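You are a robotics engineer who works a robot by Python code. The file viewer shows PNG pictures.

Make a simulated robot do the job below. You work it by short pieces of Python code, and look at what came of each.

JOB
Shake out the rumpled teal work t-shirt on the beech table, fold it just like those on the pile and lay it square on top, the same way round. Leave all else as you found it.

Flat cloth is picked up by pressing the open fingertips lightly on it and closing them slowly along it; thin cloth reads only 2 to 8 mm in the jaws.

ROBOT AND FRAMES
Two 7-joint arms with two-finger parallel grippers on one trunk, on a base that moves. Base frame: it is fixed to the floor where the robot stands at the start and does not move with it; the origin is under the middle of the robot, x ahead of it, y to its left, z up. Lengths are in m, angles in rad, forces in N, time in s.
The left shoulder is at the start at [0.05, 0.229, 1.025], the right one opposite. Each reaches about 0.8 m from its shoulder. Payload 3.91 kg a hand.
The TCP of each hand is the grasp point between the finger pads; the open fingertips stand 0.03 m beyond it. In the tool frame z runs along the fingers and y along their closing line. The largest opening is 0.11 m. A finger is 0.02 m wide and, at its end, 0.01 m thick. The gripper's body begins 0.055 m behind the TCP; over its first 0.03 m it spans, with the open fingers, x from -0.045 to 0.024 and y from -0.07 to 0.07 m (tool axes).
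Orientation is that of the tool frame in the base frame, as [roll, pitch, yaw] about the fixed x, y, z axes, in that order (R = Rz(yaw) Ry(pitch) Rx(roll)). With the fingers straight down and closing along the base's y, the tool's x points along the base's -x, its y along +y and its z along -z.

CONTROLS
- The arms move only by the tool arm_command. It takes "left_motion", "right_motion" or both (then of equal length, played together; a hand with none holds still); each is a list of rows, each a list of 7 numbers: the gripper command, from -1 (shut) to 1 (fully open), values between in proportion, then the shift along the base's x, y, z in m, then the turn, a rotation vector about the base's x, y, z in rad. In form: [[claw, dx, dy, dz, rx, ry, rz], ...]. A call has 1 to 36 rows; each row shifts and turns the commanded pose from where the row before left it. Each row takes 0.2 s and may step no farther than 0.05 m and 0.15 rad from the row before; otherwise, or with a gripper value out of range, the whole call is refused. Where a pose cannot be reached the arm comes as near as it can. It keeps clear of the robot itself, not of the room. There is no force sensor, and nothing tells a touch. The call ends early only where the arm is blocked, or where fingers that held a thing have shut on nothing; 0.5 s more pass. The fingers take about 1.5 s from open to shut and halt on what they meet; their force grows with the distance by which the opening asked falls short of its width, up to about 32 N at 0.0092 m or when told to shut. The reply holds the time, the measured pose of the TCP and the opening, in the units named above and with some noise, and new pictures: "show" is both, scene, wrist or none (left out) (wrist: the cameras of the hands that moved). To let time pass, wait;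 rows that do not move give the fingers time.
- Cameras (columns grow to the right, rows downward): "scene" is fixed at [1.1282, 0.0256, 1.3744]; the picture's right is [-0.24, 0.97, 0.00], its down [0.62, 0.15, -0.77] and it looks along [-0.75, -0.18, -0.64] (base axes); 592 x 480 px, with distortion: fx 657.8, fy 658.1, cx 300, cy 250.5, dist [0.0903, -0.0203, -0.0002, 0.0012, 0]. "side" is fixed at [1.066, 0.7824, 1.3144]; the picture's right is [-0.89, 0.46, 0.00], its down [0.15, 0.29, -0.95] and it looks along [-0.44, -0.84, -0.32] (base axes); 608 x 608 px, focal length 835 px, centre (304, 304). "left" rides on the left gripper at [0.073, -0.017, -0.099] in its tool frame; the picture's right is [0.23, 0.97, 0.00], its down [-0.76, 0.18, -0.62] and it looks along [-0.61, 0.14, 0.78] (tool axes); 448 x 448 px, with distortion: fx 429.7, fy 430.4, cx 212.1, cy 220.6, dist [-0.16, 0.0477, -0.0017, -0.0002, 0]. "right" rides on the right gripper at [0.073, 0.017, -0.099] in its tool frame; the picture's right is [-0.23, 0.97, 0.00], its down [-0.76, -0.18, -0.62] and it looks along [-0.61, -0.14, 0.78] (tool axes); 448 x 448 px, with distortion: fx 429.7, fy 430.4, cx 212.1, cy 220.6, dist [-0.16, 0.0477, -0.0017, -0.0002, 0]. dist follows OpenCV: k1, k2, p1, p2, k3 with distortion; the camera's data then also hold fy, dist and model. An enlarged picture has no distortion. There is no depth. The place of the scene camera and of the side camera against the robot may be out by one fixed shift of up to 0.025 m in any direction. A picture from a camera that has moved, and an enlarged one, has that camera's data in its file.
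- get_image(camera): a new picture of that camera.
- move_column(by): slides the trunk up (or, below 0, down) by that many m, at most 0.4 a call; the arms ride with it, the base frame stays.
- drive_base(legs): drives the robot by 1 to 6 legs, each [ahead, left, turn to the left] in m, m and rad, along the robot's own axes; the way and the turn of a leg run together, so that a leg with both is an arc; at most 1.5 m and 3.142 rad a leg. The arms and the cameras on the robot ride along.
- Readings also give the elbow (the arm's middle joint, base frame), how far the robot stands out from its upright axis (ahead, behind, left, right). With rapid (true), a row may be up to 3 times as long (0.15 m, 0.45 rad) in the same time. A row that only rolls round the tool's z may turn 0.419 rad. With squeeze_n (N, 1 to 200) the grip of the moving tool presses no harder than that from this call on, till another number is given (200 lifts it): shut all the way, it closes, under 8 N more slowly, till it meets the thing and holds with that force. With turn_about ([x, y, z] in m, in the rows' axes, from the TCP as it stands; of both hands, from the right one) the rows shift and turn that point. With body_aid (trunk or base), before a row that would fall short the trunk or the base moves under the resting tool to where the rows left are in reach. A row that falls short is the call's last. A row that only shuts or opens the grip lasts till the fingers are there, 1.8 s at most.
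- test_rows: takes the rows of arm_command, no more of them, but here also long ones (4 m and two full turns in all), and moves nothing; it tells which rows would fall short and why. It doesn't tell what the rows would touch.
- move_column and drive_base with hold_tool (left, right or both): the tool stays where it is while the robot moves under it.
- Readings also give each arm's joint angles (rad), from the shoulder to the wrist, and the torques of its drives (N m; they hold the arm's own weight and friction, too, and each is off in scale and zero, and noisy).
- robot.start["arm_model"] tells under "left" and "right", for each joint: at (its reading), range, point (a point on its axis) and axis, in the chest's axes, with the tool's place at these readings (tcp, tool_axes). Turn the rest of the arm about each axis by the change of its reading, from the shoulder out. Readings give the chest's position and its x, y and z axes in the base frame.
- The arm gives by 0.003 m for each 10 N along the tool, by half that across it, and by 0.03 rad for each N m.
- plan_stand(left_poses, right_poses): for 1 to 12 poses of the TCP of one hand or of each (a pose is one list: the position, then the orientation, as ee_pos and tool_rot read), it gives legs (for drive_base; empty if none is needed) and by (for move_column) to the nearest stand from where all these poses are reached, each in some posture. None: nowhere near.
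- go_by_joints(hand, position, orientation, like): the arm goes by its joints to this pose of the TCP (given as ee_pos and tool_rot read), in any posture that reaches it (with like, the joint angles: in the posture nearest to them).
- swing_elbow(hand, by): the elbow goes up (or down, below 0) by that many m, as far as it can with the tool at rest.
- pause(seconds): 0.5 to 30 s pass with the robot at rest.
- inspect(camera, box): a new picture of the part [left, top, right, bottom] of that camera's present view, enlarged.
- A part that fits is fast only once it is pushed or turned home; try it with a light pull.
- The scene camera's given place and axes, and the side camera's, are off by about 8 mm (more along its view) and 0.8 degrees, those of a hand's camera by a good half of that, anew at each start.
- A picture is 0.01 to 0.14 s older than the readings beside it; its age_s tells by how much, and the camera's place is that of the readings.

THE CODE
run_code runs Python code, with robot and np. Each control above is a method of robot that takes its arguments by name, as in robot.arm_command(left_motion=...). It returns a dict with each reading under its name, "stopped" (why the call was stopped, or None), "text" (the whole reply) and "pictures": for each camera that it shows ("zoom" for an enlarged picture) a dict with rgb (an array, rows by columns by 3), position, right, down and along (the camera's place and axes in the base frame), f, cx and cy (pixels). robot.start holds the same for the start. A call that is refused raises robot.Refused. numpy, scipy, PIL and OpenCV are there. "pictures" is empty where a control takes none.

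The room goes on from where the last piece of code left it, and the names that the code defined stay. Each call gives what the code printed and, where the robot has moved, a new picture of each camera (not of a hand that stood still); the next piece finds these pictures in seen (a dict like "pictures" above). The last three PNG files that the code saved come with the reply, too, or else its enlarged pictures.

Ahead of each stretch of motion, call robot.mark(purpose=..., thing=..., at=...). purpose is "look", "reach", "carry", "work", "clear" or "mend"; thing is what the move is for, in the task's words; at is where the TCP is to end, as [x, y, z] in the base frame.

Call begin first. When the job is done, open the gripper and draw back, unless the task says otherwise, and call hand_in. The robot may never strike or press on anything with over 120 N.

Request:
begin()

```text
The code runs in /workdir/runs/start0.
t: 0.0
left_ee_pos: [0.4749, 0.0666, 1.0312]
left_tool_rot: [3.135, 0.0, 3.133]
left_finger_gap: 0.11
left_joint angles: [2.079, 0.337, -1.684, 1.382, -1.114, 1.723, -2.1]
left_joint torques: [13.31, 1.31, 5.6, -3.54, -0.05, 0.05, 0.04]
left_elbow: [0.3128, 0.3129, 1.1689]
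right_ee_pos: [0.3579, -0.2156, 0.9834]
right_tool_rot: [-3.135, -0.001, 3.138]
right_finger_gap: 0.11
right_joint angles: [2.14, 0.969, -1.712, 2.086, -1.133, 1.707, -2.016]
right_joint torques: [9.57, -2.49, 5.24, -2.13, -0.11, -0.1, 0.07]
right_elbow: [0.213, -0.4729, 1.1259]
trunk travel left (down, up): [-0.245, 0.258]
robot x, y, heading: [0.0013, -0.0028, 0.0]
stands out: [0.52, 0.3, 0.38, 0.54]
chest position: [0.0001, -0.0, 1.0252]
chest axes: [[1.0, 0.0, 0.0], [0.0, 1.0, 0.0], [0.0, 0.0, 1.0]]
at 0 s; pictures: scene, right, left, side
```

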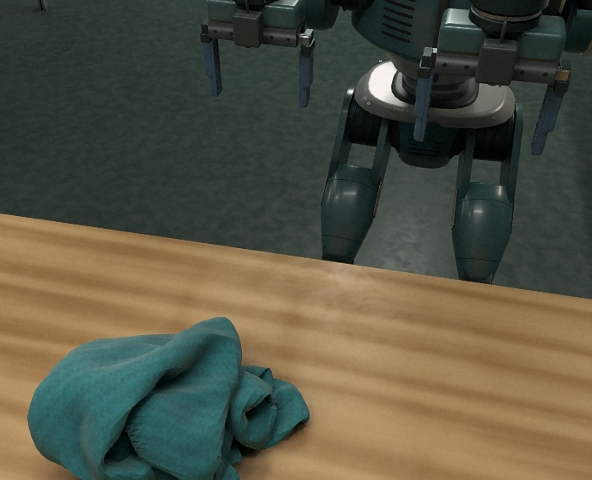

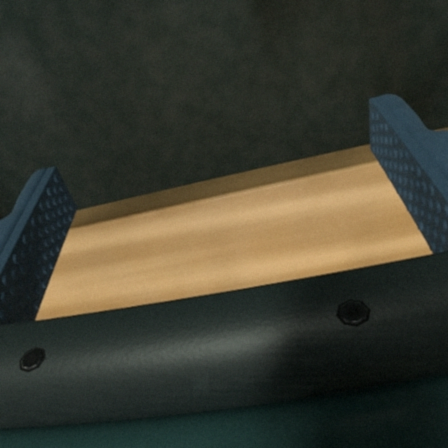

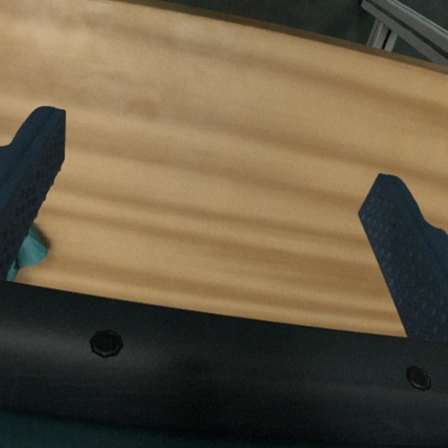

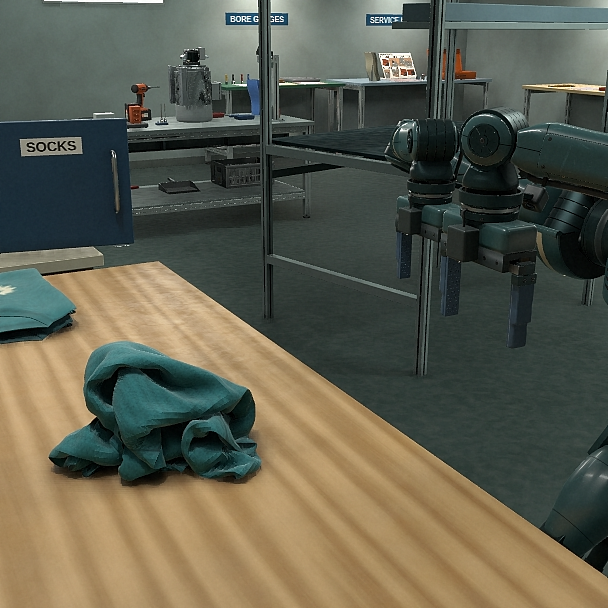

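```python
import json
s=robot.start
print([k for k in s])
for k,v in s.items():
    if k not in('pictures','text'): print(k,v)
for c,p in s['pictures'].items():
    print(c,{k:(v if k!='rgb' else v.shape) for k,v in p.items()})
r=robot.inspect(camera='side',box=[0,230,160,390])
r=robot.inspect(camera='side',box=[30,300,290,560])
```

```text
['stopped', 'text', 't', 'left_ee_pos', 'left_tool_rot', 'left_finger_gap', 'left_joint angles', 'left_joint torques', 'left_elbow', 'right_ee_pos', 'right_tool_rot', 'right_finger_gap', 'right_joint angles', 'right_joint torques', 'right_elbow', 'trunk travel left (down, up)', 'robot x, y, heading', 'stands out', 'chest position', 'chest axes', 'pictures', 'arm_model']
stopped None
t 0.0
left_ee_pos [0.4749, 0.0666, 1.0312]
left_tool_rot [3.135, 0.0, 3.133]
left_finger_gap 0.11
left_joint angles [2.079, 0.337, -1.684, 1.382, -1.114, 1.723, -2.1]
left_joint torques [13.31, 1.31, 5.6, -3.54, -0.05, 0.05, 0.04]
left_elbow [0.3128, 0.3129, 1.1689]
right_ee_pos [0.3579, -0.2156, 0.9834]
right_tool_rot [-3.135, -0.001, 3.138]
right_finger_gap 0.11
right_joint angles [2.14, 0.969, -1.712, 2.086, -1.133, 1.707, -2.016]
right_joint torques [9.57, -2.49, 5.24, -2.13, -0.11, -0.1, 0.07]
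right_elbow [0.213, -0.4729, 1.1259]
trunk travel left (down, up) [-0.245, 0.258]
robot x, y, heading [0.0013, -0.0028, 0.0]
stands out [0.52, 0.3, 0.38, 0.54]
chest position [0.0001, -0.0, 1.0252]
chest axes [[1.0, 0.0, 0.0], [0.0, 1.0, 0.0], [0.0, 0.0, 1.0]]
arm_model {'left': {'at': [2.07851, 0.33737, -1.68459, 1.3816, -1.11387, 1.72281, -2.09911], 'range': [[-1.15192, 2.96706], [-0.40143, 2.56563], [-2.56563, 2.56563], [0.03491, 2.51327], [-2.86234, 2.86234], [-2.00713, 2.00713], [-3.00197, 3.00197]], 'point': [[0.05, 0.1646, 0.0], [0.05, 0.229, 0.0], [0.1267, 0.2598, 0.0427], [0.3125, 0.3128, 0.1434], [0.3746, 0.2404, 0.1662], [0.4748, 0.0653, 0.1959], [0.4748, 0.0656, 0.1409]], 'axis': [[0.0, -1.0, 0.0], [-0.4861, 0.0, 0.8739], [-0.8246, -0.331, -0.4587], [0.4501, 0.1071, -0.8865], [-0.4915, 0.8586, -0.1458], [0.8677, 0.4972, 0.003], [0.0003, -0.0064, 1.0]], 'slides': [False, False, False, False, False, False, False], 'tcp': [0.4748, 0.0665, 0.0059], 'tool_axes': [[-1.0, 0.008, 0.0003], [0.008, 0.9999, 0.0064], [-0.0003, 0.0064, -1.0]]}, 'right': {'at': [2.13925, 0.96936, -1.71252, 2.08549, -1.1322, 1.70658, -2.01638], 'range': [[-1.15192, 2.96706], [-0.40143, 2.56563], [-2.56563, 2.56563], [0.03491, 2.51327], [-2.86234, 2.86234], [-2.00713, 2.00713], [-3.00197, 3.00197]], 'point': [[0.05, -0.1646, 0.0], [0.05, -0.229, 0.0], [0.0943, -0.3057, 0.0283], [0.2131, -0.4734, 0.1008], [0.2702, -0.3965, 0.1217], [0.358, -0.2142, 0.148], [0.3579, -0.2146, 0.093]], 'axis': [[0.0, -1.0, 0.0], [0.5384, 0.0, -0.8427], [0.4768, -0.8245, 0.3046], [-0.4348, 0.0799, 0.897], [0.4302, 0.8934, 0.129], [-0.9009, 0.4341, -0.002], [-0.001, -0.0067, -1.0]], 'slides': [False, False, False, False, False, False, False], 'tcp': [0.3578, -0.2155, -0.042], 'tool_axes': [[-1.0, 0.0035, 0.0009],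 [0.0035, 1.0, -0.0067], [-0.001, -0.0067, -1.0]]}}
scene {'position': array([1.1282, 0.0256, 1.3744]), 'right': array([-0.2387,  0.9711,  0.    ]), 'down': array([ 0.622 ,  0.1529, -0.7679]), 'along': array([-0.7457, -0.1833, -0.6406]), 'f': 657.8, 'cx': 300.0, 'cy': 250.5, 'fy': 658.1, 'dist': array([ 0.0903, -0.0203, -0.0002,  0.0012,  0.    ]), 'model': 'radial', 'age_s': 0.097, 'rgb': (480, 592, 3)}
right {'position': array([ 0.285 , -0.1965,  1.0816]), 'right': array([ 0.2306,  0.973 , -0.0063]), 'down': array([ 0.7606, -0.1762,  0.6249]), 'along': array([ 0.6069, -0.1489, -0.7807]), 'f': 429.7, 'cx': 212.1, 'cy': 220.6, 'fy': 430.4, 'dist': array([-0.16  ,  0.0477, -0.0017, -0.0002,  0.    ]), 'model': 'radial', 'age_s': 0.03, 'rgb': (448, 448, 3)}
left {'position': array([0.4013, 0.0489, 1.1302]), 'right': array([-0.2191,  0.9757,  0.0059]), 'down': array([0.7623, 0.1674, 0.6252]), 'along': array([ 0.609 ,  0.1415, -0.7804]), 'f': 429.7, 'cx': 212.1, 'cy': 220.6, 'fy': 430.4, 'dist': array([-0.16  ,  0.0477, -0.0017, -0.0002,  0.    ]), 'model': 'radial', 'age_s': 0.032, 'rgb': (448, 448, 3)}
side {'position': array([1.066 , 0.7824, 1.3144]), 'right': array([-0.8876,  0.4606,  0.    ]), 'down': array([ 0.1482,  0.2857, -0.9468]), 'along': array([-0.4361, -0.8404, -0.3218]), 'f': 835.2, 'cx': 304.0, 'cy': 304.0, 'age_s': 0.091, 'rgb': (608, 608, 3)}
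at 0 s; pictures: 002_zoom.png, 003_zoom.png
```

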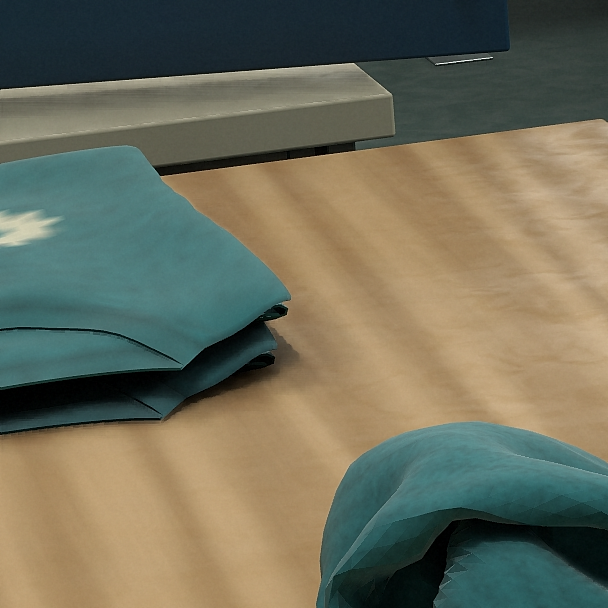

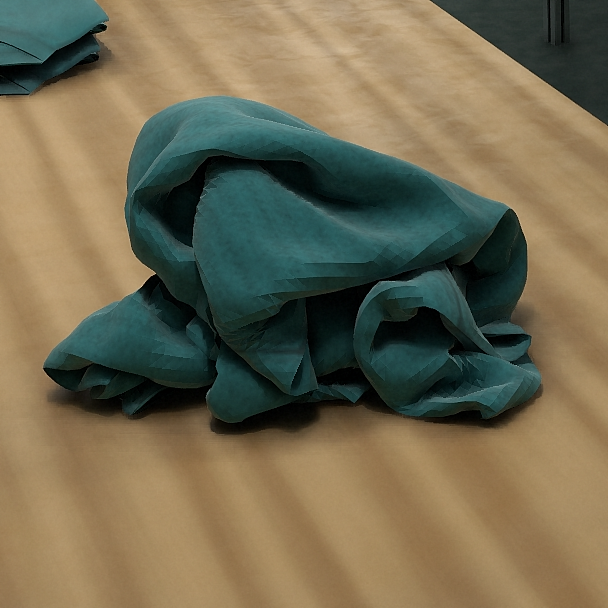

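```python
import cv2
from PIL import Image
from scipy.spatial.transform import Rotation as Rot
def ray(p,u,v):
    f=p['f']; fy=p.get('fy',f)
    if 'dist' in p and p['dist'] is not None:
        K=np.array([[f,0,p['cx']],[0,fy,p['cy']],[0,0,1.]])
        x,y=cv2.undistortPoints(np.array([[[u,v]]],float),K,np.array(p['dist'],float))[0,0]
    else: x,y=(u-p['cx'])/f,(v-p['cy'])/fy
    d=np.array(p['along'])+x*np.array(p['right'])+y*np.array(p['down'])
    return np.array(p['position'],float),d/np.linalg.norm(d)
def onz(p,u,v,z):
    o,d=ray(p,u,v); return o+d*(z-o[2])/d[2]
def proj(p,P):
    P=np.atleast_2d(np.array(P,float))-p['position']
    c=np.stack([P@p['right'],P@p['down'],P@p['along']],1)
    f=p['f']; fy=p.get('fy',f)
    K=np.array([[f,0,p['cx']],[0,fy,p['cy']],[0,0,1.]])
    d=np.array(p['dist'],float) if 'dist' in p and p['dist'] is not None else np.zeros(5)
    return cv2.projectPoints(c,np.zeros(3),np.zeros(3),K,d)[0][:,0]
def tri(*obs):
    A=np.zeros((3,3));b=np.zeros(3);R=[]
    for p,u,v in obs:
        o,d=ray(p,u,v);M=np.eye(3)-np.outer(d,d);A+=M;b+=M@o;R.append((o,M))
    X=np.linalg.solve(A,b)
    return X,[round(float(np.linalg.norm(M@(X-o))),4) for o,M in R]
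np.set_printoptions(precision=4,suppress=True)
P0=s['pictures'];sc=P0['scene'];sd=P0['side']
for z in (0.72,0.75,0.78,0.8,0.82,0.85):
    print(z,onz(sc,0,214,z),onz(sc,592,298,z),'|',onz(sd,160,262,z),onz(sd,608,577,z),'|',onz(P0['left'],150,2,z),onz(P0['left'],446,72,z))
for c in P0: Image.fromarray(P0[c]['rgb']).resize((P0[c]['rgb'].shape[1]*2,P0[c]['rgb'].shape[0]*2),Image.LANCZOS).save(f'a_{c}.png') if c in('scene','side') else None
r=robot.inspect(camera='scene',box=[10,280,330,480])
```

```text
0.72 [ 0.3932 -0.6603  0.72  ] [0.3697 0.2618 0.72  ] | [ 0.4362 -1.2428  0.72  ] [0.3968 0.2369 0.72  ] | [0.4891 0.0141 0.72  ] [0.4832 0.3126 0.72  ]
0.75 [ 0.4269 -0.6288  0.75  ] [0.4045 0.2509 0.75  ] | [ 0.468  -1.1406  0.75  ] [0.4306 0.2644 0.75  ] | [0.4827 0.0167 0.75  ] [0.4772 0.2933 0.75  ]
0.78 [ 0.4606 -0.5974  0.78  ] [0.4393 0.2401 0.78  ] | [ 0.4998 -1.0383  0.78  ] [0.4643 0.2919 0.78  ] | [0.4763 0.0192 0.78  ] [0.4712 0.274  0.78  ]
0.8 [ 0.4831 -0.5764  0.8   ] [0.4625 0.2329 0.8   ] | [ 0.521  -0.9702  0.8   ] [0.4869 0.3103 0.8   ] | [0.472  0.0209 0.8   ] [0.4672 0.2612 0.8   ]
0.82 [ 0.5055 -0.5555  0.82  ] [0.4856 0.2257 0.82  ] | [ 0.5422 -0.9021  0.82  ] [0.5094 0.3287 0.82  ] | [0.4677 0.0226 0.82  ] [0.4632 0.2483 0.82  ]
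0.85 [ 0.5392 -0.524   0.85  ] [0.5204 0.2148 0.85  ] | [ 0.5739 -0.7998  0.85  ] [0.5432 0.3562 0.85  ] | [0.4613 0.0251 0.85  ] [0.4572 0.229  0.85  ]
at 0 s; pictures: a_scene.png, a_side.png
```

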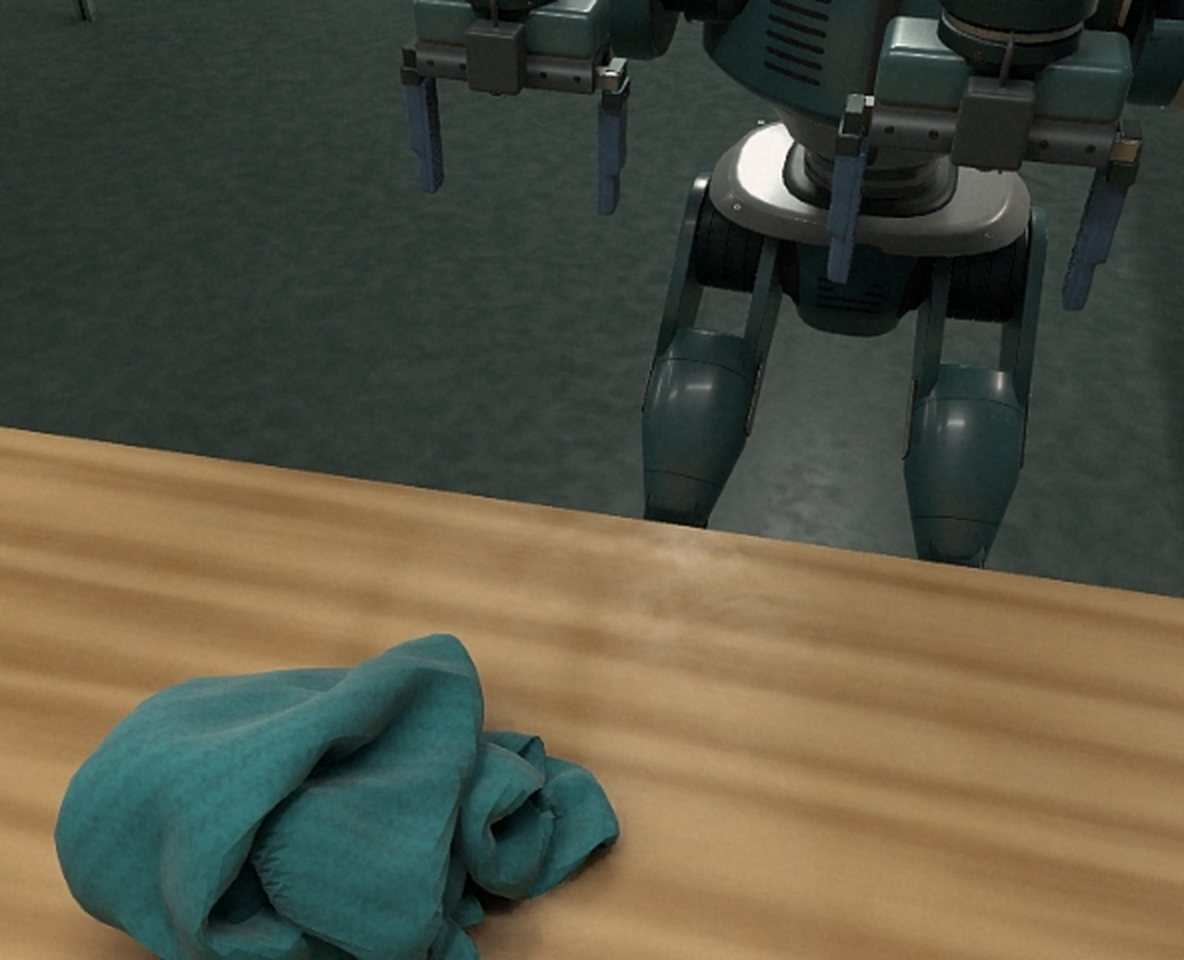

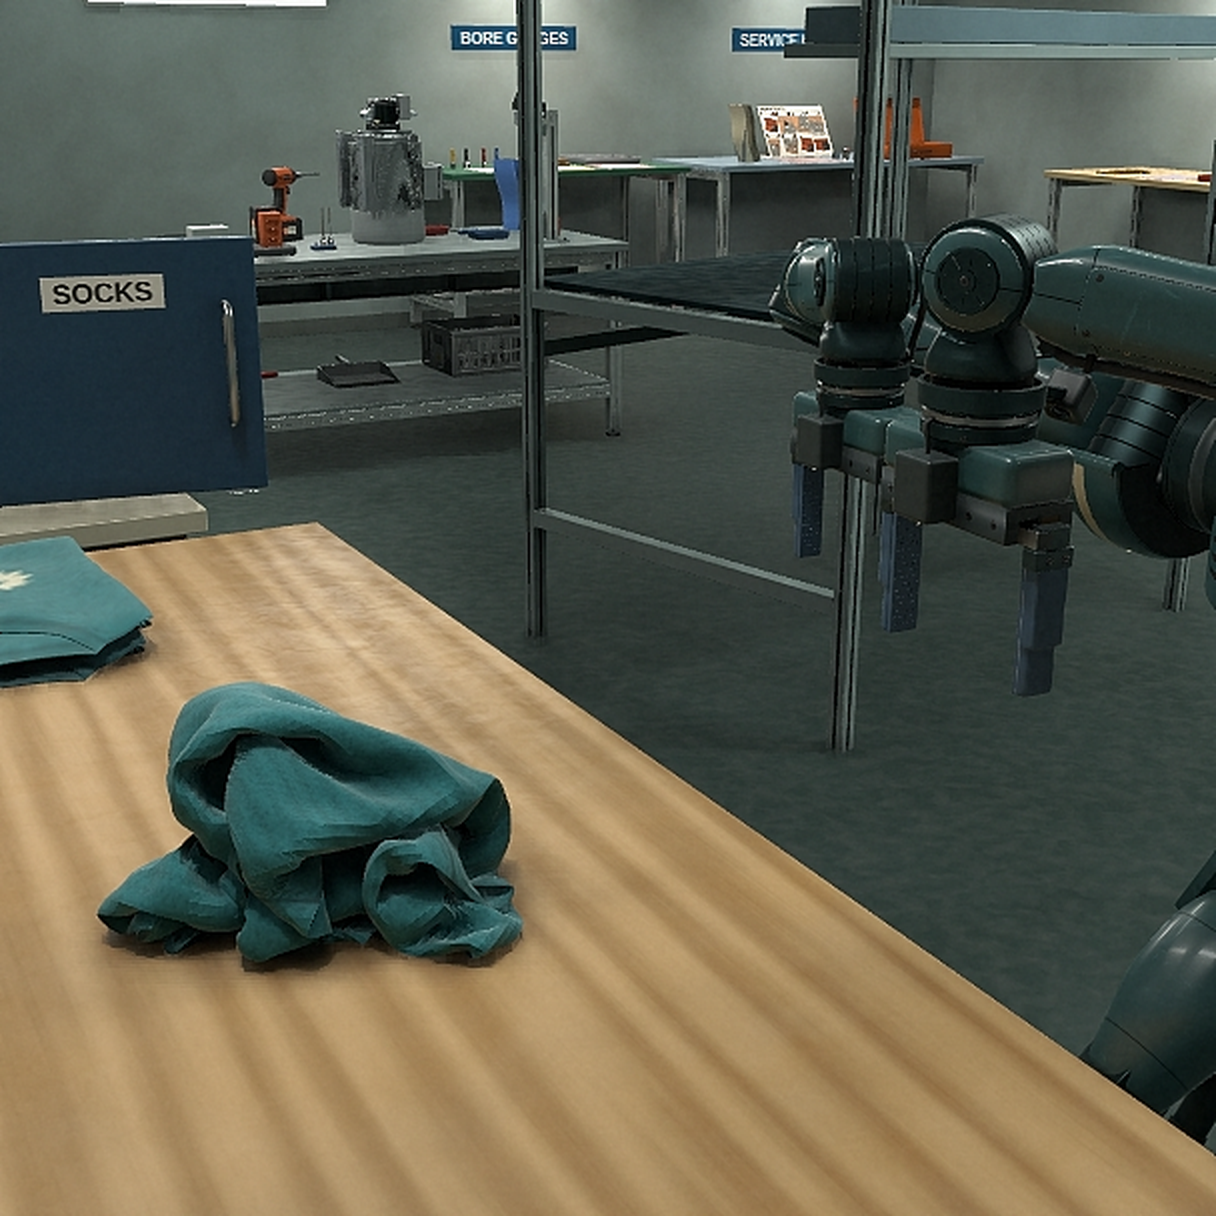

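```python
def tips(st,h):
    R=Rot.from_euler('xyz',st[h+'_tool_rot']).as_matrix();p=np.array(st[h+'_ee_pos']);g=st[h+'_finger_gap']
    return [p+R@np.array([0,sg*(g/2+0.005),0.03]) for sg in(-1,1)]
for h in('left','right'):
    T=tips(s,h);print(h,T,'\n scene',proj(sc,T)*2,'\n side',proj(sd,T)*2)
Z=0.8
for n,(u,v) in dict(pilefar=(37,270),pilenear=(76,310),pn2=(72,329),collar=(43,340),edge=(0,343)).items(): print(n,onz(sd,u,v,Z),onz(sd,u,v,Z+.03))
for u,v in[(50,460),(125,485),(240,482),(260,465)]: print(onz(sd,u,v,Z))
for u,v in[(310,420),(240,475),(30,420),(222,318)]: print(onz(sc,u,v,Z))
for u,v in[(0,0),(608,608),(0,608),(0,280)]: print('side cov',onz(sd,u,v,Z))
for u,v in[(0,480),(592,480)]: print('scene cov',onz(sc,u,v,Z))
r=robot.inspect(camera='side',box=[0,255,100,355])
```

```text
left [array([0.4744, 0.0068, 1.0008]), array([0.4754, 0.1268, 1.0016])] 
 scene [[ 849.8911  278.5463]
 [1079.6784  304.1005]] 
 side [[ 885.4424  587.5829]
 [1016.2909  647.1917]]
right [array([ 0.3577, -0.2758,  0.9538]), array([ 0.3581, -0.1558,  0.953 ])] 
 scene [[440.1061 203.1137]
 [611.6142 225.151 ]] 
 side [[787.6186 524.2629]
 [878.0916 565.6193]]
pilefar [ 0.7784 -1.0323  0.8   ] [ 0.7952 -0.9265  0.83  ]
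pilenear [ 0.7643 -0.7268  0.8   ] [ 0.7819 -0.6388  0.83  ]
pn2 [ 0.7941 -0.6277  0.8   ] [ 0.8099 -0.5454  0.83  ]
collar [ 0.8499 -0.5965  0.8   ] [ 0.8625 -0.5161  0.83  ]
edge [ 0.9169 -0.6156  0.8   ] [ 0.9256 -0.5341  0.83  ]
[ 0.9231 -0.174   0.8   ]
[ 0.8574 -0.0739  0.8   ]
[ 0.7354 -0.0181  0.8   ]
[ 0.698  -0.0434  0.8   ]
[ 0.7234 -0.0633  0.8   ]
[ 0.8001 -0.1145  0.8   ]
[ 0.7896 -0.3434  0.8   ]
[ 0.6061 -0.2001  0.8   ]
side cov [ 4.8297 25.8489  0.8   ]
side cov [0.5216 0.3434 0.8   ]
side cov [1.0204 0.0846 0.8   ]
side cov [ 0.8612 -0.9921  0.8   ]
scene cov [ 0.8557 -0.3334  0.8   ]
scene cov [0.7221 0.2093 0.8   ]
at 0 s; pictures: 005_zoom.png
```

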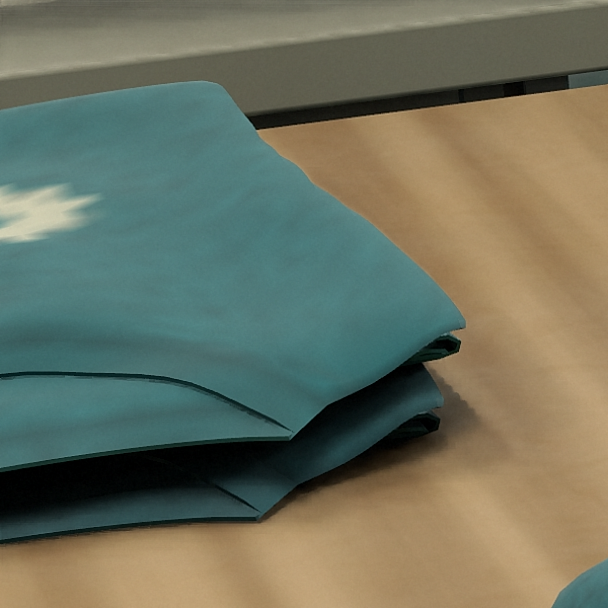

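```python
a=robot.inspect(camera='side',box=[385,215,545,375])
b=robot.inspect(camera='scene',box=[190,20,330,130])
c=robot.inspect(camera='scene',box=[400,60,580,190])
for r in(a,b,c):
    z=r['pictures']['zoom'];print({k:(v if k!='rgb' else v.shape) for k,v in z.items()})
    for h in('left','right'): print(h,proj(z,tips(r,h)))
cal0=(a,b,c)
down=[np.pi,0,np.pi]
for P in([0.78,-0.58,0.86],[1.04,-0.58,0.86],[0.75,-0.2,0.85]):
    try:
        r=robot.plan_stand(right_poses=[P+down]);print(r['text'])
    except Exception as e: print(e)
```

```text
{'position': array([1.066 , 0.7824, 1.3144]), 'right': array([-0.8876,  0.4606,  0.    ]), 'down': array([ 0.1482,  0.2857, -0.9468]), 'along': array([-0.4361, -0.8404, -0.3218]), 'f': 3173.9, 'cx': -307.8, 'cy': 338.2, 'age_s': 0.091, 'rgb': (608, 608, 3)}
Traceback (most recent call last):
  File "code4", line 7, in <module>
    for h in('left','right'): print(h,proj(z,tips(r,h)))
                                             ~~~~^^^^^
  File "code3", line 3, in tips
    R=Rot.from_euler('xyz',st[h+'_tool_rot']).as_matrix();p=np.array(st[h+'_ee_pos']);g=st[h+'_finger_gap']
                           ~~^^^^^^^^^^^^^^^
KeyError: 'left_tool_rot'
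at 0 s; pictures: 006_zoom.png, 007_zoom.png, 008_zoom.png
```

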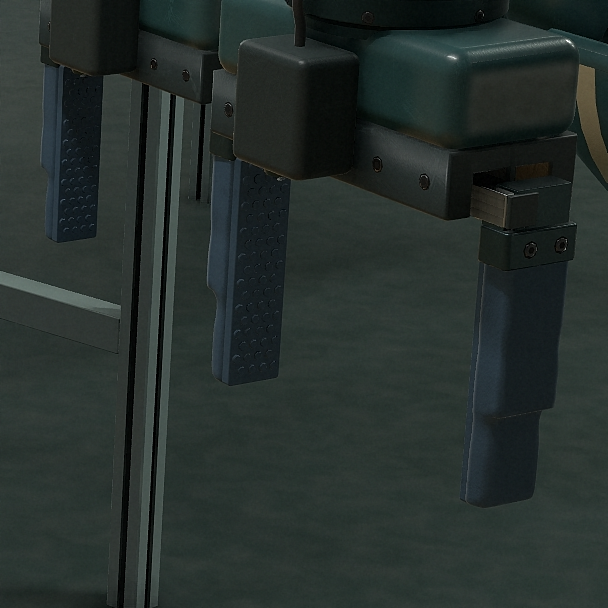

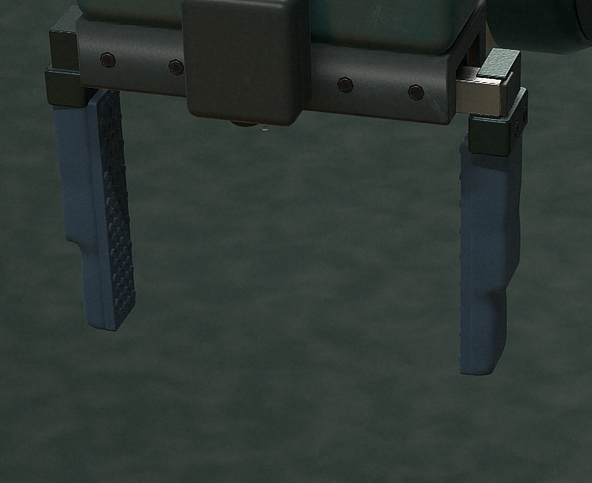

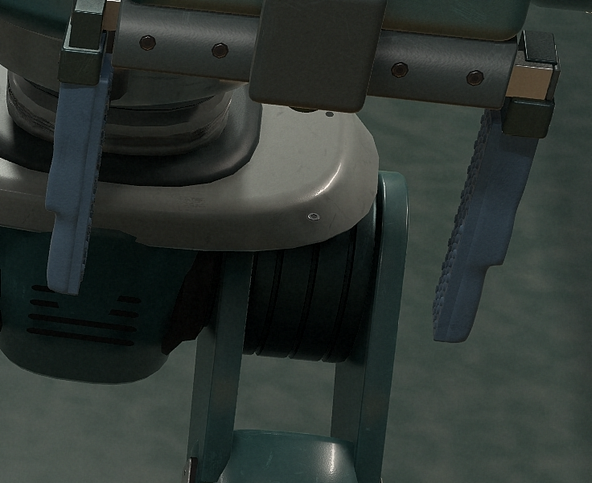

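```python
from scipy.optimize import least_squares
def tp(st,h,loc):
    R=Rot.from_euler('xyz',st[h+'_tool_rot']).as_matrix();return np.array(st[h+'_ee_pos'])+R@np.array(loc)
za,zb,zc=[r['pictures']['zoom'] for r in cal0]
OBS={'side':[(za,tp(s,'right',[-.01,-.055,.03]),(57,242)),(za,tp(s,'right',[.01,-.055,.03]),(96,238)),
 (za,tp(s,'left',[-.01,-.055,.03]),(228,386)),(za,tp(s,'left',[.01,-.055,.03]),(278,377)),(za,tp(s,'left',[-.01,.055,.03]),(462,499))],
 'scene':[(zb,tp(s,'right',[-.01,-.055,.03]),(115,331)),(zb,tp(s,'right',[.01,-.055,.03]),(135,303)),(zb,tp(s,'right',[-.01,.055,.03]),(460,375)),
 (zc,tp(s,'left',[-.01,-.055,.03]),(78,295)),(zc,tp(s,'left',[-.01,.055,.03]),(434,341)),(zc,tp(s,'left',[.01,.055,.03]),(433,305))]}
def corr(p,x):
    q=dict(p);R=Rot.from_rotvec(x[3:6]).as_matrix()
    q['position']=np.array(p['position'])+x[:3]
    for k in('right','down','along'): q[k]=R@np.array(p[k])
    return q
# table edge points (pixels)
def edge_pts(p,cols,lo,hi):
    im=p['rgb'].astype(float);w=im[...,0]-im[...,2];out=[]
    for u in cols:
        col=w[lo:hi,u];i=np.argmax(col>25);out.append((u,lo+i-0.5))
    return out
Esc=edge_pts(sc,[5,150,300,420,585],180,330);Esd=edge_pts(sd,[170,280,400,500,535],255,600);print(Esc,Esd)
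El=[(170,7),(300,37),(440,71)]
def res(x):
    r=[];cs={'scene':np.r_[x[0:3]+x[12:15],x[3:6]],'side':np.r_[x[6:9]+x[12:15],x[9:12]]}
    for c in OBS:
        for z,P,uv in OBS[c]:
            q=corr(z,cs[c]);d=np.linalg.norm(P-q['position'])
            r+=list((proj(q,P)[0]-uv)/z['f']*d/0.003)
    r+=list(x[0:3]/.006)+list(x[6:9]/.006)+list(x[3:6]/.009)+list(x[9:12]/.009)+list(x[12:15]/.015)
    zt,xe,k=x[15:18]
    for p,E,sg in((corr(sc,cs['scene']),Esc,.001),(corr(sd,cs['side']),Esd,.001),(P0['left'],El,.004)):
        for u,v in E:
            X=onz(p,u,v,zt);r.append((X[0]-xe-k*X[1])/sg)
    return np.array(r)
x0=np.zeros(18);x0[15:17]=.8,.47
f=least_squares(res,x0);X=f.x;print(X,np.round(f.fun,1))
CS={'scene':np.r_[X[0:3]+X[12:15],X[3:6]],'side':np.r_[X[6:9]+X[12:15],X[9:12]]}
print(np.sqrt(np.diag(np.linalg.inv(f.jac.T@f.jac))))
ZT=X[15];sdc=corr(sd,CS['side']);scc=corr(sc,CS['scene'])
for n,(u,v) in dict(corner=(160,262),pilefar=(37,270),pilenear=(76,310),pn2=(72,326),collar=(43,340),collar2=(48,327),edge=(0,343),logo=(0,290)).items(): print(n,onz(sdc,u,v,ZT),onz(sdc,u,v,ZT+.04))
down=[np.pi,0,np.pi]
for P in([0.78,-0.58,0.86],[1.04,-0.58,0.86],[0.75,-0.2,0.85]):
    try:
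        r=robot.plan_stand(right_poses=[P+down]);print(r['text'])
    except Exception as e: print(e)
```

```text
Traceback (most recent call last):
  File "code5", line 5, in <module>
    za,zb,zc=[r['pictures']['zoom'] for r in cal0]
                                             ^^^^
NameError: name 'cal0' is not defined
at 0 s; pictures: none, as the robot has not moved
```

```python
za,zb,zc=[r['pictures']['zoom'] for r in (a,b,c)]
OBS={'side':[(za,tp(s,'right',[-.01,-.055,.03]),(57,242)),(za,tp(s,'right',[.01,-.055,.03]),(96,238)),
 (za,tp(s,'left',[-.01,-.055,.03]),(228,386)),(za,tp(s,'left',[.01,-.055,.03]),(278,377)),(za,tp(s,'left',[-.01,.055,.03]),(462,499))],
 'scene':[(zb,tp(s,'right',[-.01,-.055,.03]),(115,331)),(zb,tp(s,'right',[.01,-.055,.03]),(135,303)),(zb,tp(s,'right',[-.01,.055,.03]),(460,375)),
 (zc,tp(s,'left',[-.01,-.055,.03]),(78,295)),(zc,tp(s,'left',[-.01,.055,.03]),(434,341)),(zc,tp(s,'left',[.01,.055,.03]),(433,305))]}
def corr(p,x):
    q=dict(p);R=Rot.from_rotvec(x[3:6]).as_matrix()
    q['position']=np.array(p['position'])+x[:3]
    for k in('right','down','along'): q[k]=R@np.array(p[k])
    return q
def edge_pts(p,cols,lo,hi):
    im=p['rgb'].astype(float);w=im[...,0]-im[...,2];out=[]
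    for u in cols:
        col=w[lo:hi,u];i=np.argmax(col>25);out.append((u,lo+i-0.5))
    return out
Esc=edge_pts(sc,[5,150,300,420,585],180,330);Esd=edge_pts(sd,[170,280,400,500,535],255,600);print(Esc,Esd)
El=[(170,7),(300,37),(440,71)]
def res(x):
    r=[];cs={'scene':np.r_[x[0:3]+x[12:15],x[3:6]],'side':np.r_[x[6:9]+x[12:15],x[9:12]]}
    for c in OBS:
        for z,P,uv in OBS[c]:
            q=corr(z,cs[c]);d=np.linalg.norm(P-q['position'])
            r+=list((proj(q,P)[0]-uv)/z['f']*d/0.003)
    r+=list(x[0:3]/.006)+list(x[6:9]/.006)+list(x[3:6]/.009)+list(x[9:12]/.009)+list(x[12:15]/.015)
    zt,xe,k=x[15:18]
    for p,E,sg in((corr(sc,cs['scene']),Esc,.001),(corr(sd,cs['side']),Esd,.001),(P0['left'],El,.004)):
        for u,v in E:
            X=onz(p,u,v,zt);r.append((X[0]-xe-k*X[1])/sg)
    return np.array(r)
x0=np.zeros(18);x0[15:17]=.8,.47
f=least_squares(res,x0);X=f.x;print(X,np.round(f.fun,1))
CS={'scene':np.r_[X[0:3]+X[12:15],X[3:6]],'side':np.r_[X[6:9]+X[12:15],X[9:12]]}
print(np.sqrt(np.diag(np.linalg.inv(f.jac.T@f.jac))))
ZT=X[15];sdc=corr(sd,CS['side']);scc=corr(sc,CS['scene'])
for n,(u,v) in dict(corner=(160,262),pilefar=(37,270),pilenear=(76,310),pn2=(72,326),collar=(43,340),collar2=(48,327),edge=(0,343),logo=(0,290)).items(): print(n,onz(sdc,u,v,ZT),onz(sdc,u,v,ZT+.04))
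down=[np.pi,0,np.pi]
for P in([0.78,-0.58,0.86],[1.04,-0.58,0.86],[0.75,-0.2,0.85]):
    try:
        r=robot.plan_stand(right_poses=[P+down]);print(r['text'])
    except Exception as e: print(e)
```

```text
[(5, np.float64(213.5)), (150, np.float64(234.5)), (300, np.float64(256.5)), (420, np.float64(273.5)), (585, np.float64(297.5))] [(170, np.float64(268.5)), (280, np.float64(346.5)), (400, np.float64(430.5)), (500, np.float64(501.5)), (535, np.float64(525.5))]
[-0.0017  0.0011 -0.0062  0.0107 -0.0125  0.002   0.0011 -0.001   0.0078
 -0.0038  0.0028  0.0136 -0.0038  0.0007  0.0099  0.8001  0.4758 -0.0347] [-0.4  0.2 -0.2 -0.1  0.7 -0.6  0.9 -0.7 -0.3 -0.8  0.   0.9  0.1  0.8
 -0.9  1.1  0.7 -0.4 -0.1 -0.5  0.  -0.1 -0.3  0.2 -1.   0.2 -0.2  1.3
  1.2 -1.4  0.2 -0.4  0.3  1.5 -0.3  0.   0.7 -0.   0.   0.6 -0.2 -0.1
 -0.4  0.7 -0.4  0.4 -0.6 -0.5  0.2  0.2]
[0.0052 0.0053 0.0051 0.0052 0.0066 0.0058 0.0054 0.0054 0.0052 0.0046
 0.0073 0.0047 0.0065 0.0061 0.0061 0.0026 0.0021 0.0061]
corner [ 0.5141 -1.0691  0.8001] [ 0.5554 -0.9299  0.8401]
pilefar [ 0.7858 -1.1288  0.8001] [ 0.8066 -0.9851  0.8401]
pilenear [ 0.7673 -0.8049  0.8001] [ 0.7895 -0.6855  0.8401]
pn2 [ 0.7938 -0.7156  0.8001] [ 0.8141 -0.603   0.8401]
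collar [ 0.8554 -0.6651  0.8001] [ 0.871  -0.5563  0.8401]
collar2 [ 0.8347 -0.73    0.8001] [ 0.8519 -0.6163  0.8401]
edge [ 0.9257 -0.6838  0.8001] [ 0.9361 -0.5736  0.8401]
logo [ 0.8824 -1.0078  0.8001] [ 0.896  -0.8733  0.8401]
legs: [[0.3, -0.15, 0.0]]
by: 0.0
legs: [[0.3, -0.45, 0.0], [0.0, 0.0, 1.047]]
by: -0.1
legs: [[0.225, 0.0, 0.0]]
by: 0.0
at 0 s; pictures: scene, side
```

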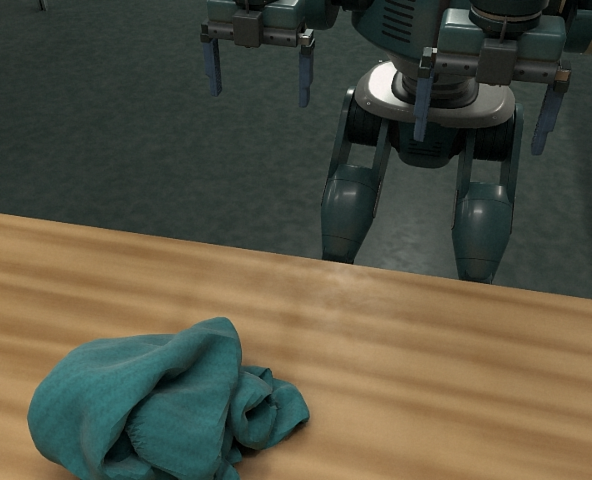

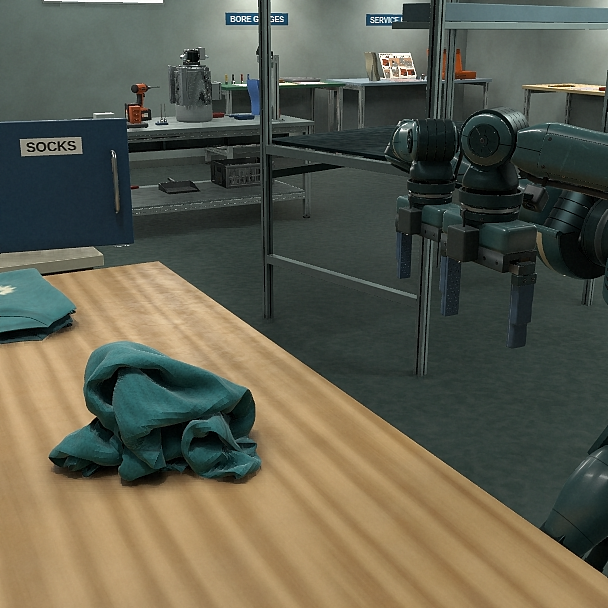

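```python
def ori(zdir,ydir):
    z=np.array(zdir,float);z/=np.linalg.norm(z);y=np.array(ydir,float);y-=z*(y@z);y/=np.linalg.norm(y)
    return np.stack([np.cross(y,z),y,z],1)
def eul(R): return list(Rot.from_matrix(R).as_euler('xyz'))
def tilt(t,az=0,roll=0):
    # fingers tilted t from straight down toward azimuth az; closing line horizontal (roll=0)
    R=Rot.from_euler('z',az).as_matrix()@ori([np.sin(t),0,-np.cos(t)],[0,1,0])
    return R@Rot.from_euler('z',roll).as_matrix()
for P,t in(([0.9,-0.2,0.83],0),([0.95,-0.2,0.83],0),([1.0,-0.2,0.83],0),([1.1,-0.2,0.83],0),([1.2,-0.2,0.83],0),([1.3,-0.2,0.83],0),([1.05,-0.7,0.88],.8),([1.05,-0.7,0.88],1.2),([1.2,-0.8,0.88],0),([1.0,0.6,0.83],0),([1.0,1.0,0.83],0)):
    try:
        r=robot.plan_stand(right_poses=[P+eul(tilt(t))]);print(P,t,r['text'].replace('\n',' '))
    except Exception as e: print(P,e)
r=robot.inspect(camera='side',box=[400,400,608,608])
r=robot.inspect(camera='scene',box=[300,30,540,300])
r=robot.inspect(camera='left',box=[300,0,448,148])
```

```text
[0.9, -0.2, 0.83] 0 legs: [[0.3, 0.0, 0.0], [0.0, 0.0, 0.262]] by: 0.0
[0.95, -0.2, 0.83] 0 legs: [[0.225, -0.075, 0.0], [0.0, 0.0, 1.047]] by: 0.0
[1.0, -0.2, 0.83] 0 legs: [[0.3, -0.15, 0.0], [0.0, 0.0, 1.571]] by: -0.1
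[1.1, -0.2, 0.83] 0 legs: [[0.3, -0.3, 0.0], [0.0, 0.0, 1.571]] by: 0.0
[1.2, -0.2, 0.83] 0 legs: None by: None
[1.3, -0.2, 0.83] 0 legs: None by: None
[1.05, -0.7, 0.88] 0.8 legs: [[0.3, -0.375, 0.0], [0.0, 0.0, 0.524]] by: 0.0
[1.05, -0.7, 0.88] 1.2 legs: [[0.3, -0.375, 0.0], [0.0, 0.0, 0.262]] by: 0.0
[1.2, -0.8, 0.88] 0 legs: None by: None
[1.0, 0.6, 0.83] 0 legs: [[0.525, 0.825, 0.0]] by: 0.0
[1.0, 1.0, 0.83] 0 legs: [[0.675, 0.825, 0.0]] by: 0.0
at 0 s; pictures: scene, side, 024_zoom.png, 025_zoom.png, 026_zoom.png
```

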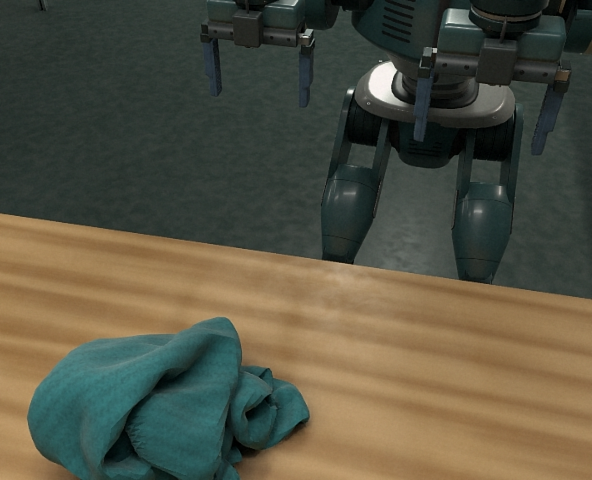

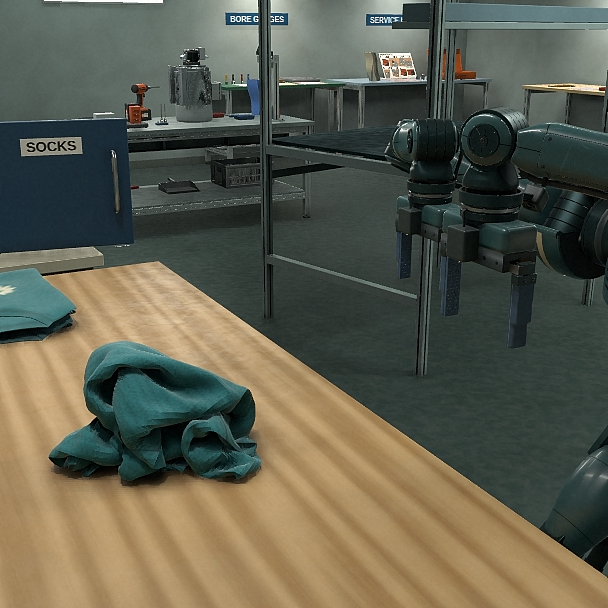

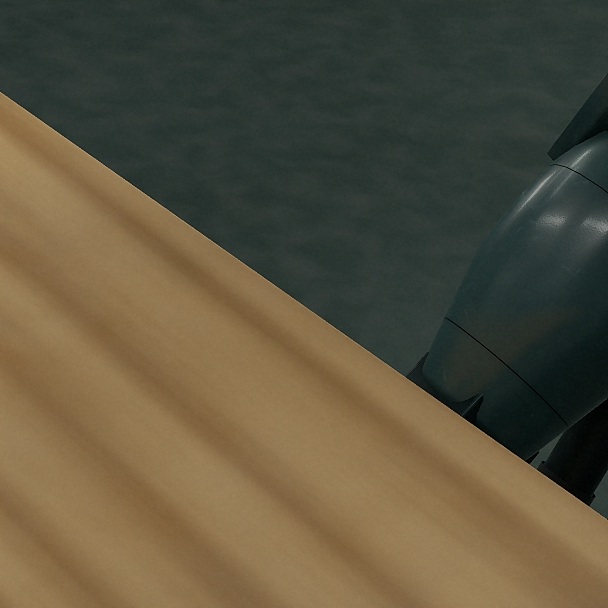

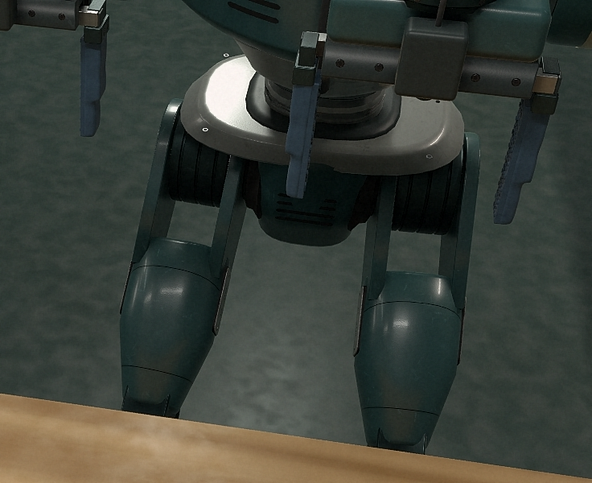

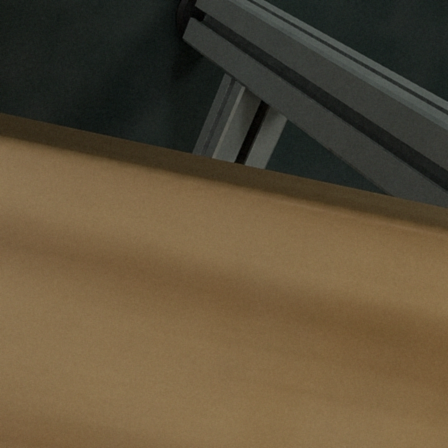

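```python
from scipy.spatial.transform import Slerp
ST=dict(s); GR={'left':1.0,'right':1.0}
def upd(r):
    for k,v in r.items():
        if k not in('pictures',): ST[k]=v
    return r
def pose(h): return np.array(ST[h+'_ee_pos'],float),Rot.from_euler('xyz',ST[h+'_tool_rot']).as_matrix()
def show():
    for h in('left','right'): print(h,ST[h+'_ee_pos'],ST[h+'_tool_rot'],'gap',ST[h+'_finger_gap'],'q',ST[h+'_joint angles'],'elb',ST[h+'_elbow'])
    print('t',ST['t'],'base',ST['robot x, y, heading'],'chest',ST['chest position'],'stopped',ST['stopped'])
def path(h,wps):
    # wps: (pos|None,R|None,grip|None,nrows)
    p,R=pose(h);g=GR[h];rows=[]
    for P,Q,G,n in wps:
        P=p if P is None else np.array(P,float);Q=R if Q is None else Q;G=g if G is None else G
        rv=Rot.from_matrix(Q@R.T).as_rotvec()
        for i in range(n): rows.append([float(g+(G-g)*(i+1)/n)]+[float(x) for x in (P-p)/n]+[float(x) for x in rv/n])
        p,R,g=P,Q,G
    return rows
def nrows(h,P,Q=None,v=.04,w=.13,frm=None):
    p,R=pose(h) if frm is None else frm
    a=0 if Q is None else np.linalg.norm(Rot.from_matrix(Q@R.T).as_rotvec())
    return max(1,int(np.ceil(max(np.linalg.norm(np.array(P)-p)/v,a/w))))
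def mk(L=None,Rr=None):
    kw={}
    if L is not None: kw['left_motion']=path('left',L)
    if Rr is not None: kw['right_motion']=path('right',Rr)
    n=max(len(v) for v in kw.values())
    for v in kw.values():
        while len(v)<n: v.append([v[-1][0],0,0,0,0,0,0])
    return kw
def test(L=None,Rr=None):
    r=robot.test_rows(**mk(L,Rr));print('TEST',r['text']);return r
def go(L=None,Rr=None,**k):
    kw=mk(L,Rr);n=len(list(kw.values())[0])
    for i in range(0,n,36):
        part={a:b[i:i+36] for a,b in kw.items()}
        r=upd(robot.arm_command(**part,**k))
        for a,b in part.items(): GR[a.split('_')[0]]=b[-1][0]
        if r['stopped']: print('STOPPED',r['stopped']);break
    return r
# own kinematics
AM=s['arm_model']
def fk(h,q):
    m=AM[h];R=np.eye(3);t=np.zeros(3);pts=[]
    for i in range(7):
        a=np.array(m['axis'][i]);a=a/np.linalg.norm(a);p=np.array(m['point'][i])
        pts.append(R@p+t)
        Ri=Rot.from_rotvec(a*(q[i]-m['at'][i])).as_matrix()
        t=R@(p-Ri@p)+t;R=R@Ri
    return R@np.array(m['tcp'])+t,R@np.array(m['tool_axes']).T,pts
def ik(h,P,Q,chest=None,hd=None,q0=None):
    chest=np.array(ST['chest position'] if chest is None else chest);hd=ST['robot x, y, heading'][2] if hd is None else hd
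    Rz=Rot.from_euler('z',hd).as_matrix();P=Rz.T@(np.array(P)-chest);Q=Rz.T@Q
    rg=np.array(AM[h]['range']);q0=np.array(ST[h+'_joint angles'] if q0 is None else q0);q0=np.clip(q0,rg[:,0]+.03,rg[:,1]-.03)
    def f(q):
        p,R,_=fk(h,q);return np.r_[p-P,.2*Rot.from_matrix(R@Q.T).as_rotvec(),.001*(q-q0)]
    o=least_squares(f,q0,bounds=(rg[:,0]+.02,rg[:,1]-.02))
    return o.x,float(np.linalg.norm(o.fun[:6])),Rz@fk(h,o.x)[2][3]+chest
def cam(c,box=None):
    r=robot.get_image(camera=c) if box is None else robot.inspect(camera=c,box=box)
    p=r['pictures'][c if box is None else 'zoom']
    return corr(p,CS[c]) if c in CS else p
def save(p,name,k=2):
    im=Image.fromarray(p['rgb']);im.resize((int(im.width*k),int(im.height*k)),Image.LANCZOS).save(name+'.png')
robot.mark(purpose='reach',thing='teal work t-shirt',at=[0.475,0.067,1.23])
upd(robot.move_column(by=0.2));show();print(ST['stands out'])
```

```text
left [0.4748, 0.0665, 1.2306] [3.135, -0.002, 3.135] gap 0.11 q [2.079, 0.337, -1.686, 1.381, -1.114, 1.723, -2.1] elb [0.3119, 0.3132, 1.3678]
right [0.358, -0.2155, 1.1824] [-3.135, -0.001, 3.138] gap 0.11 q [2.138, 0.969, -1.712, 2.086, -1.133, 1.707, -2.016] elb [0.2132, -0.4729, 1.325]
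t 3.0 base [0.0013, -0.0028, 0.0] chest [0.0001, -0.0, 1.2243] stopped None
[0.52, 0.3, 0.38, 0.54]
at 3 s; pictures: scene, right, left, side
```

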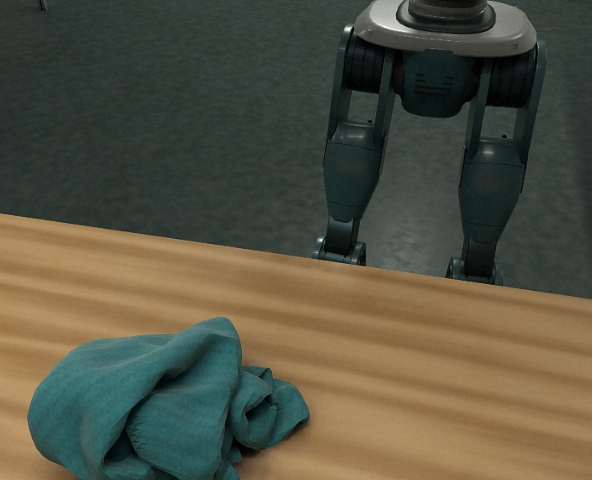

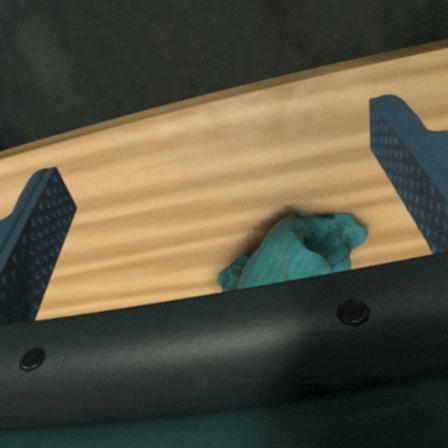

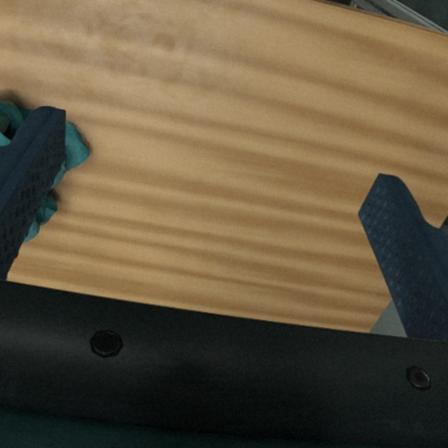

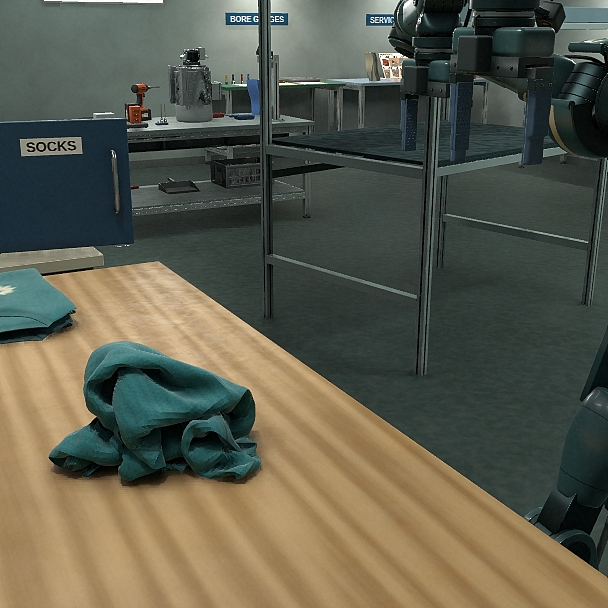

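```python
L1=dict(seen)
print(onz(seen['left'],371,330,.8),onz(seen['left'],390,300,.8),onz(seen['left'],446,218,.8))
robot.mark(purpose='reach',thing='teal work t-shirt',at=[0.73,-0.07,1.23])
upd(robot.drive_base(legs=[[0.255,-0.15,0.035]]));show()
```

```text
[1.0272 0.5315 0.8   ] [0.9324 0.5251 0.8   ] [0.7261 0.5228 0.8   ]
left [0.7283, -0.065, 1.2312] [3.135, 0.0, -3.116] gap 0.11 q [2.08, 0.337, -1.684, 1.379, -1.112, 1.724, -2.1] elb [0.557, 0.1749, 1.3681]
right [0.6209, -0.3504, 1.183] [-3.135, -0.002, -3.11] gap 0.11 q [2.14, 0.969, -1.71, 2.084, -1.131, 1.707, -2.016] elb [0.4849, -0.6131, 1.3259]
t 5.4 base [0.2576, -0.1463, 0.042] chest [0.256, -0.1477, 1.2244] stopped None
at 5 s; pictures: scene, right, left, side
```

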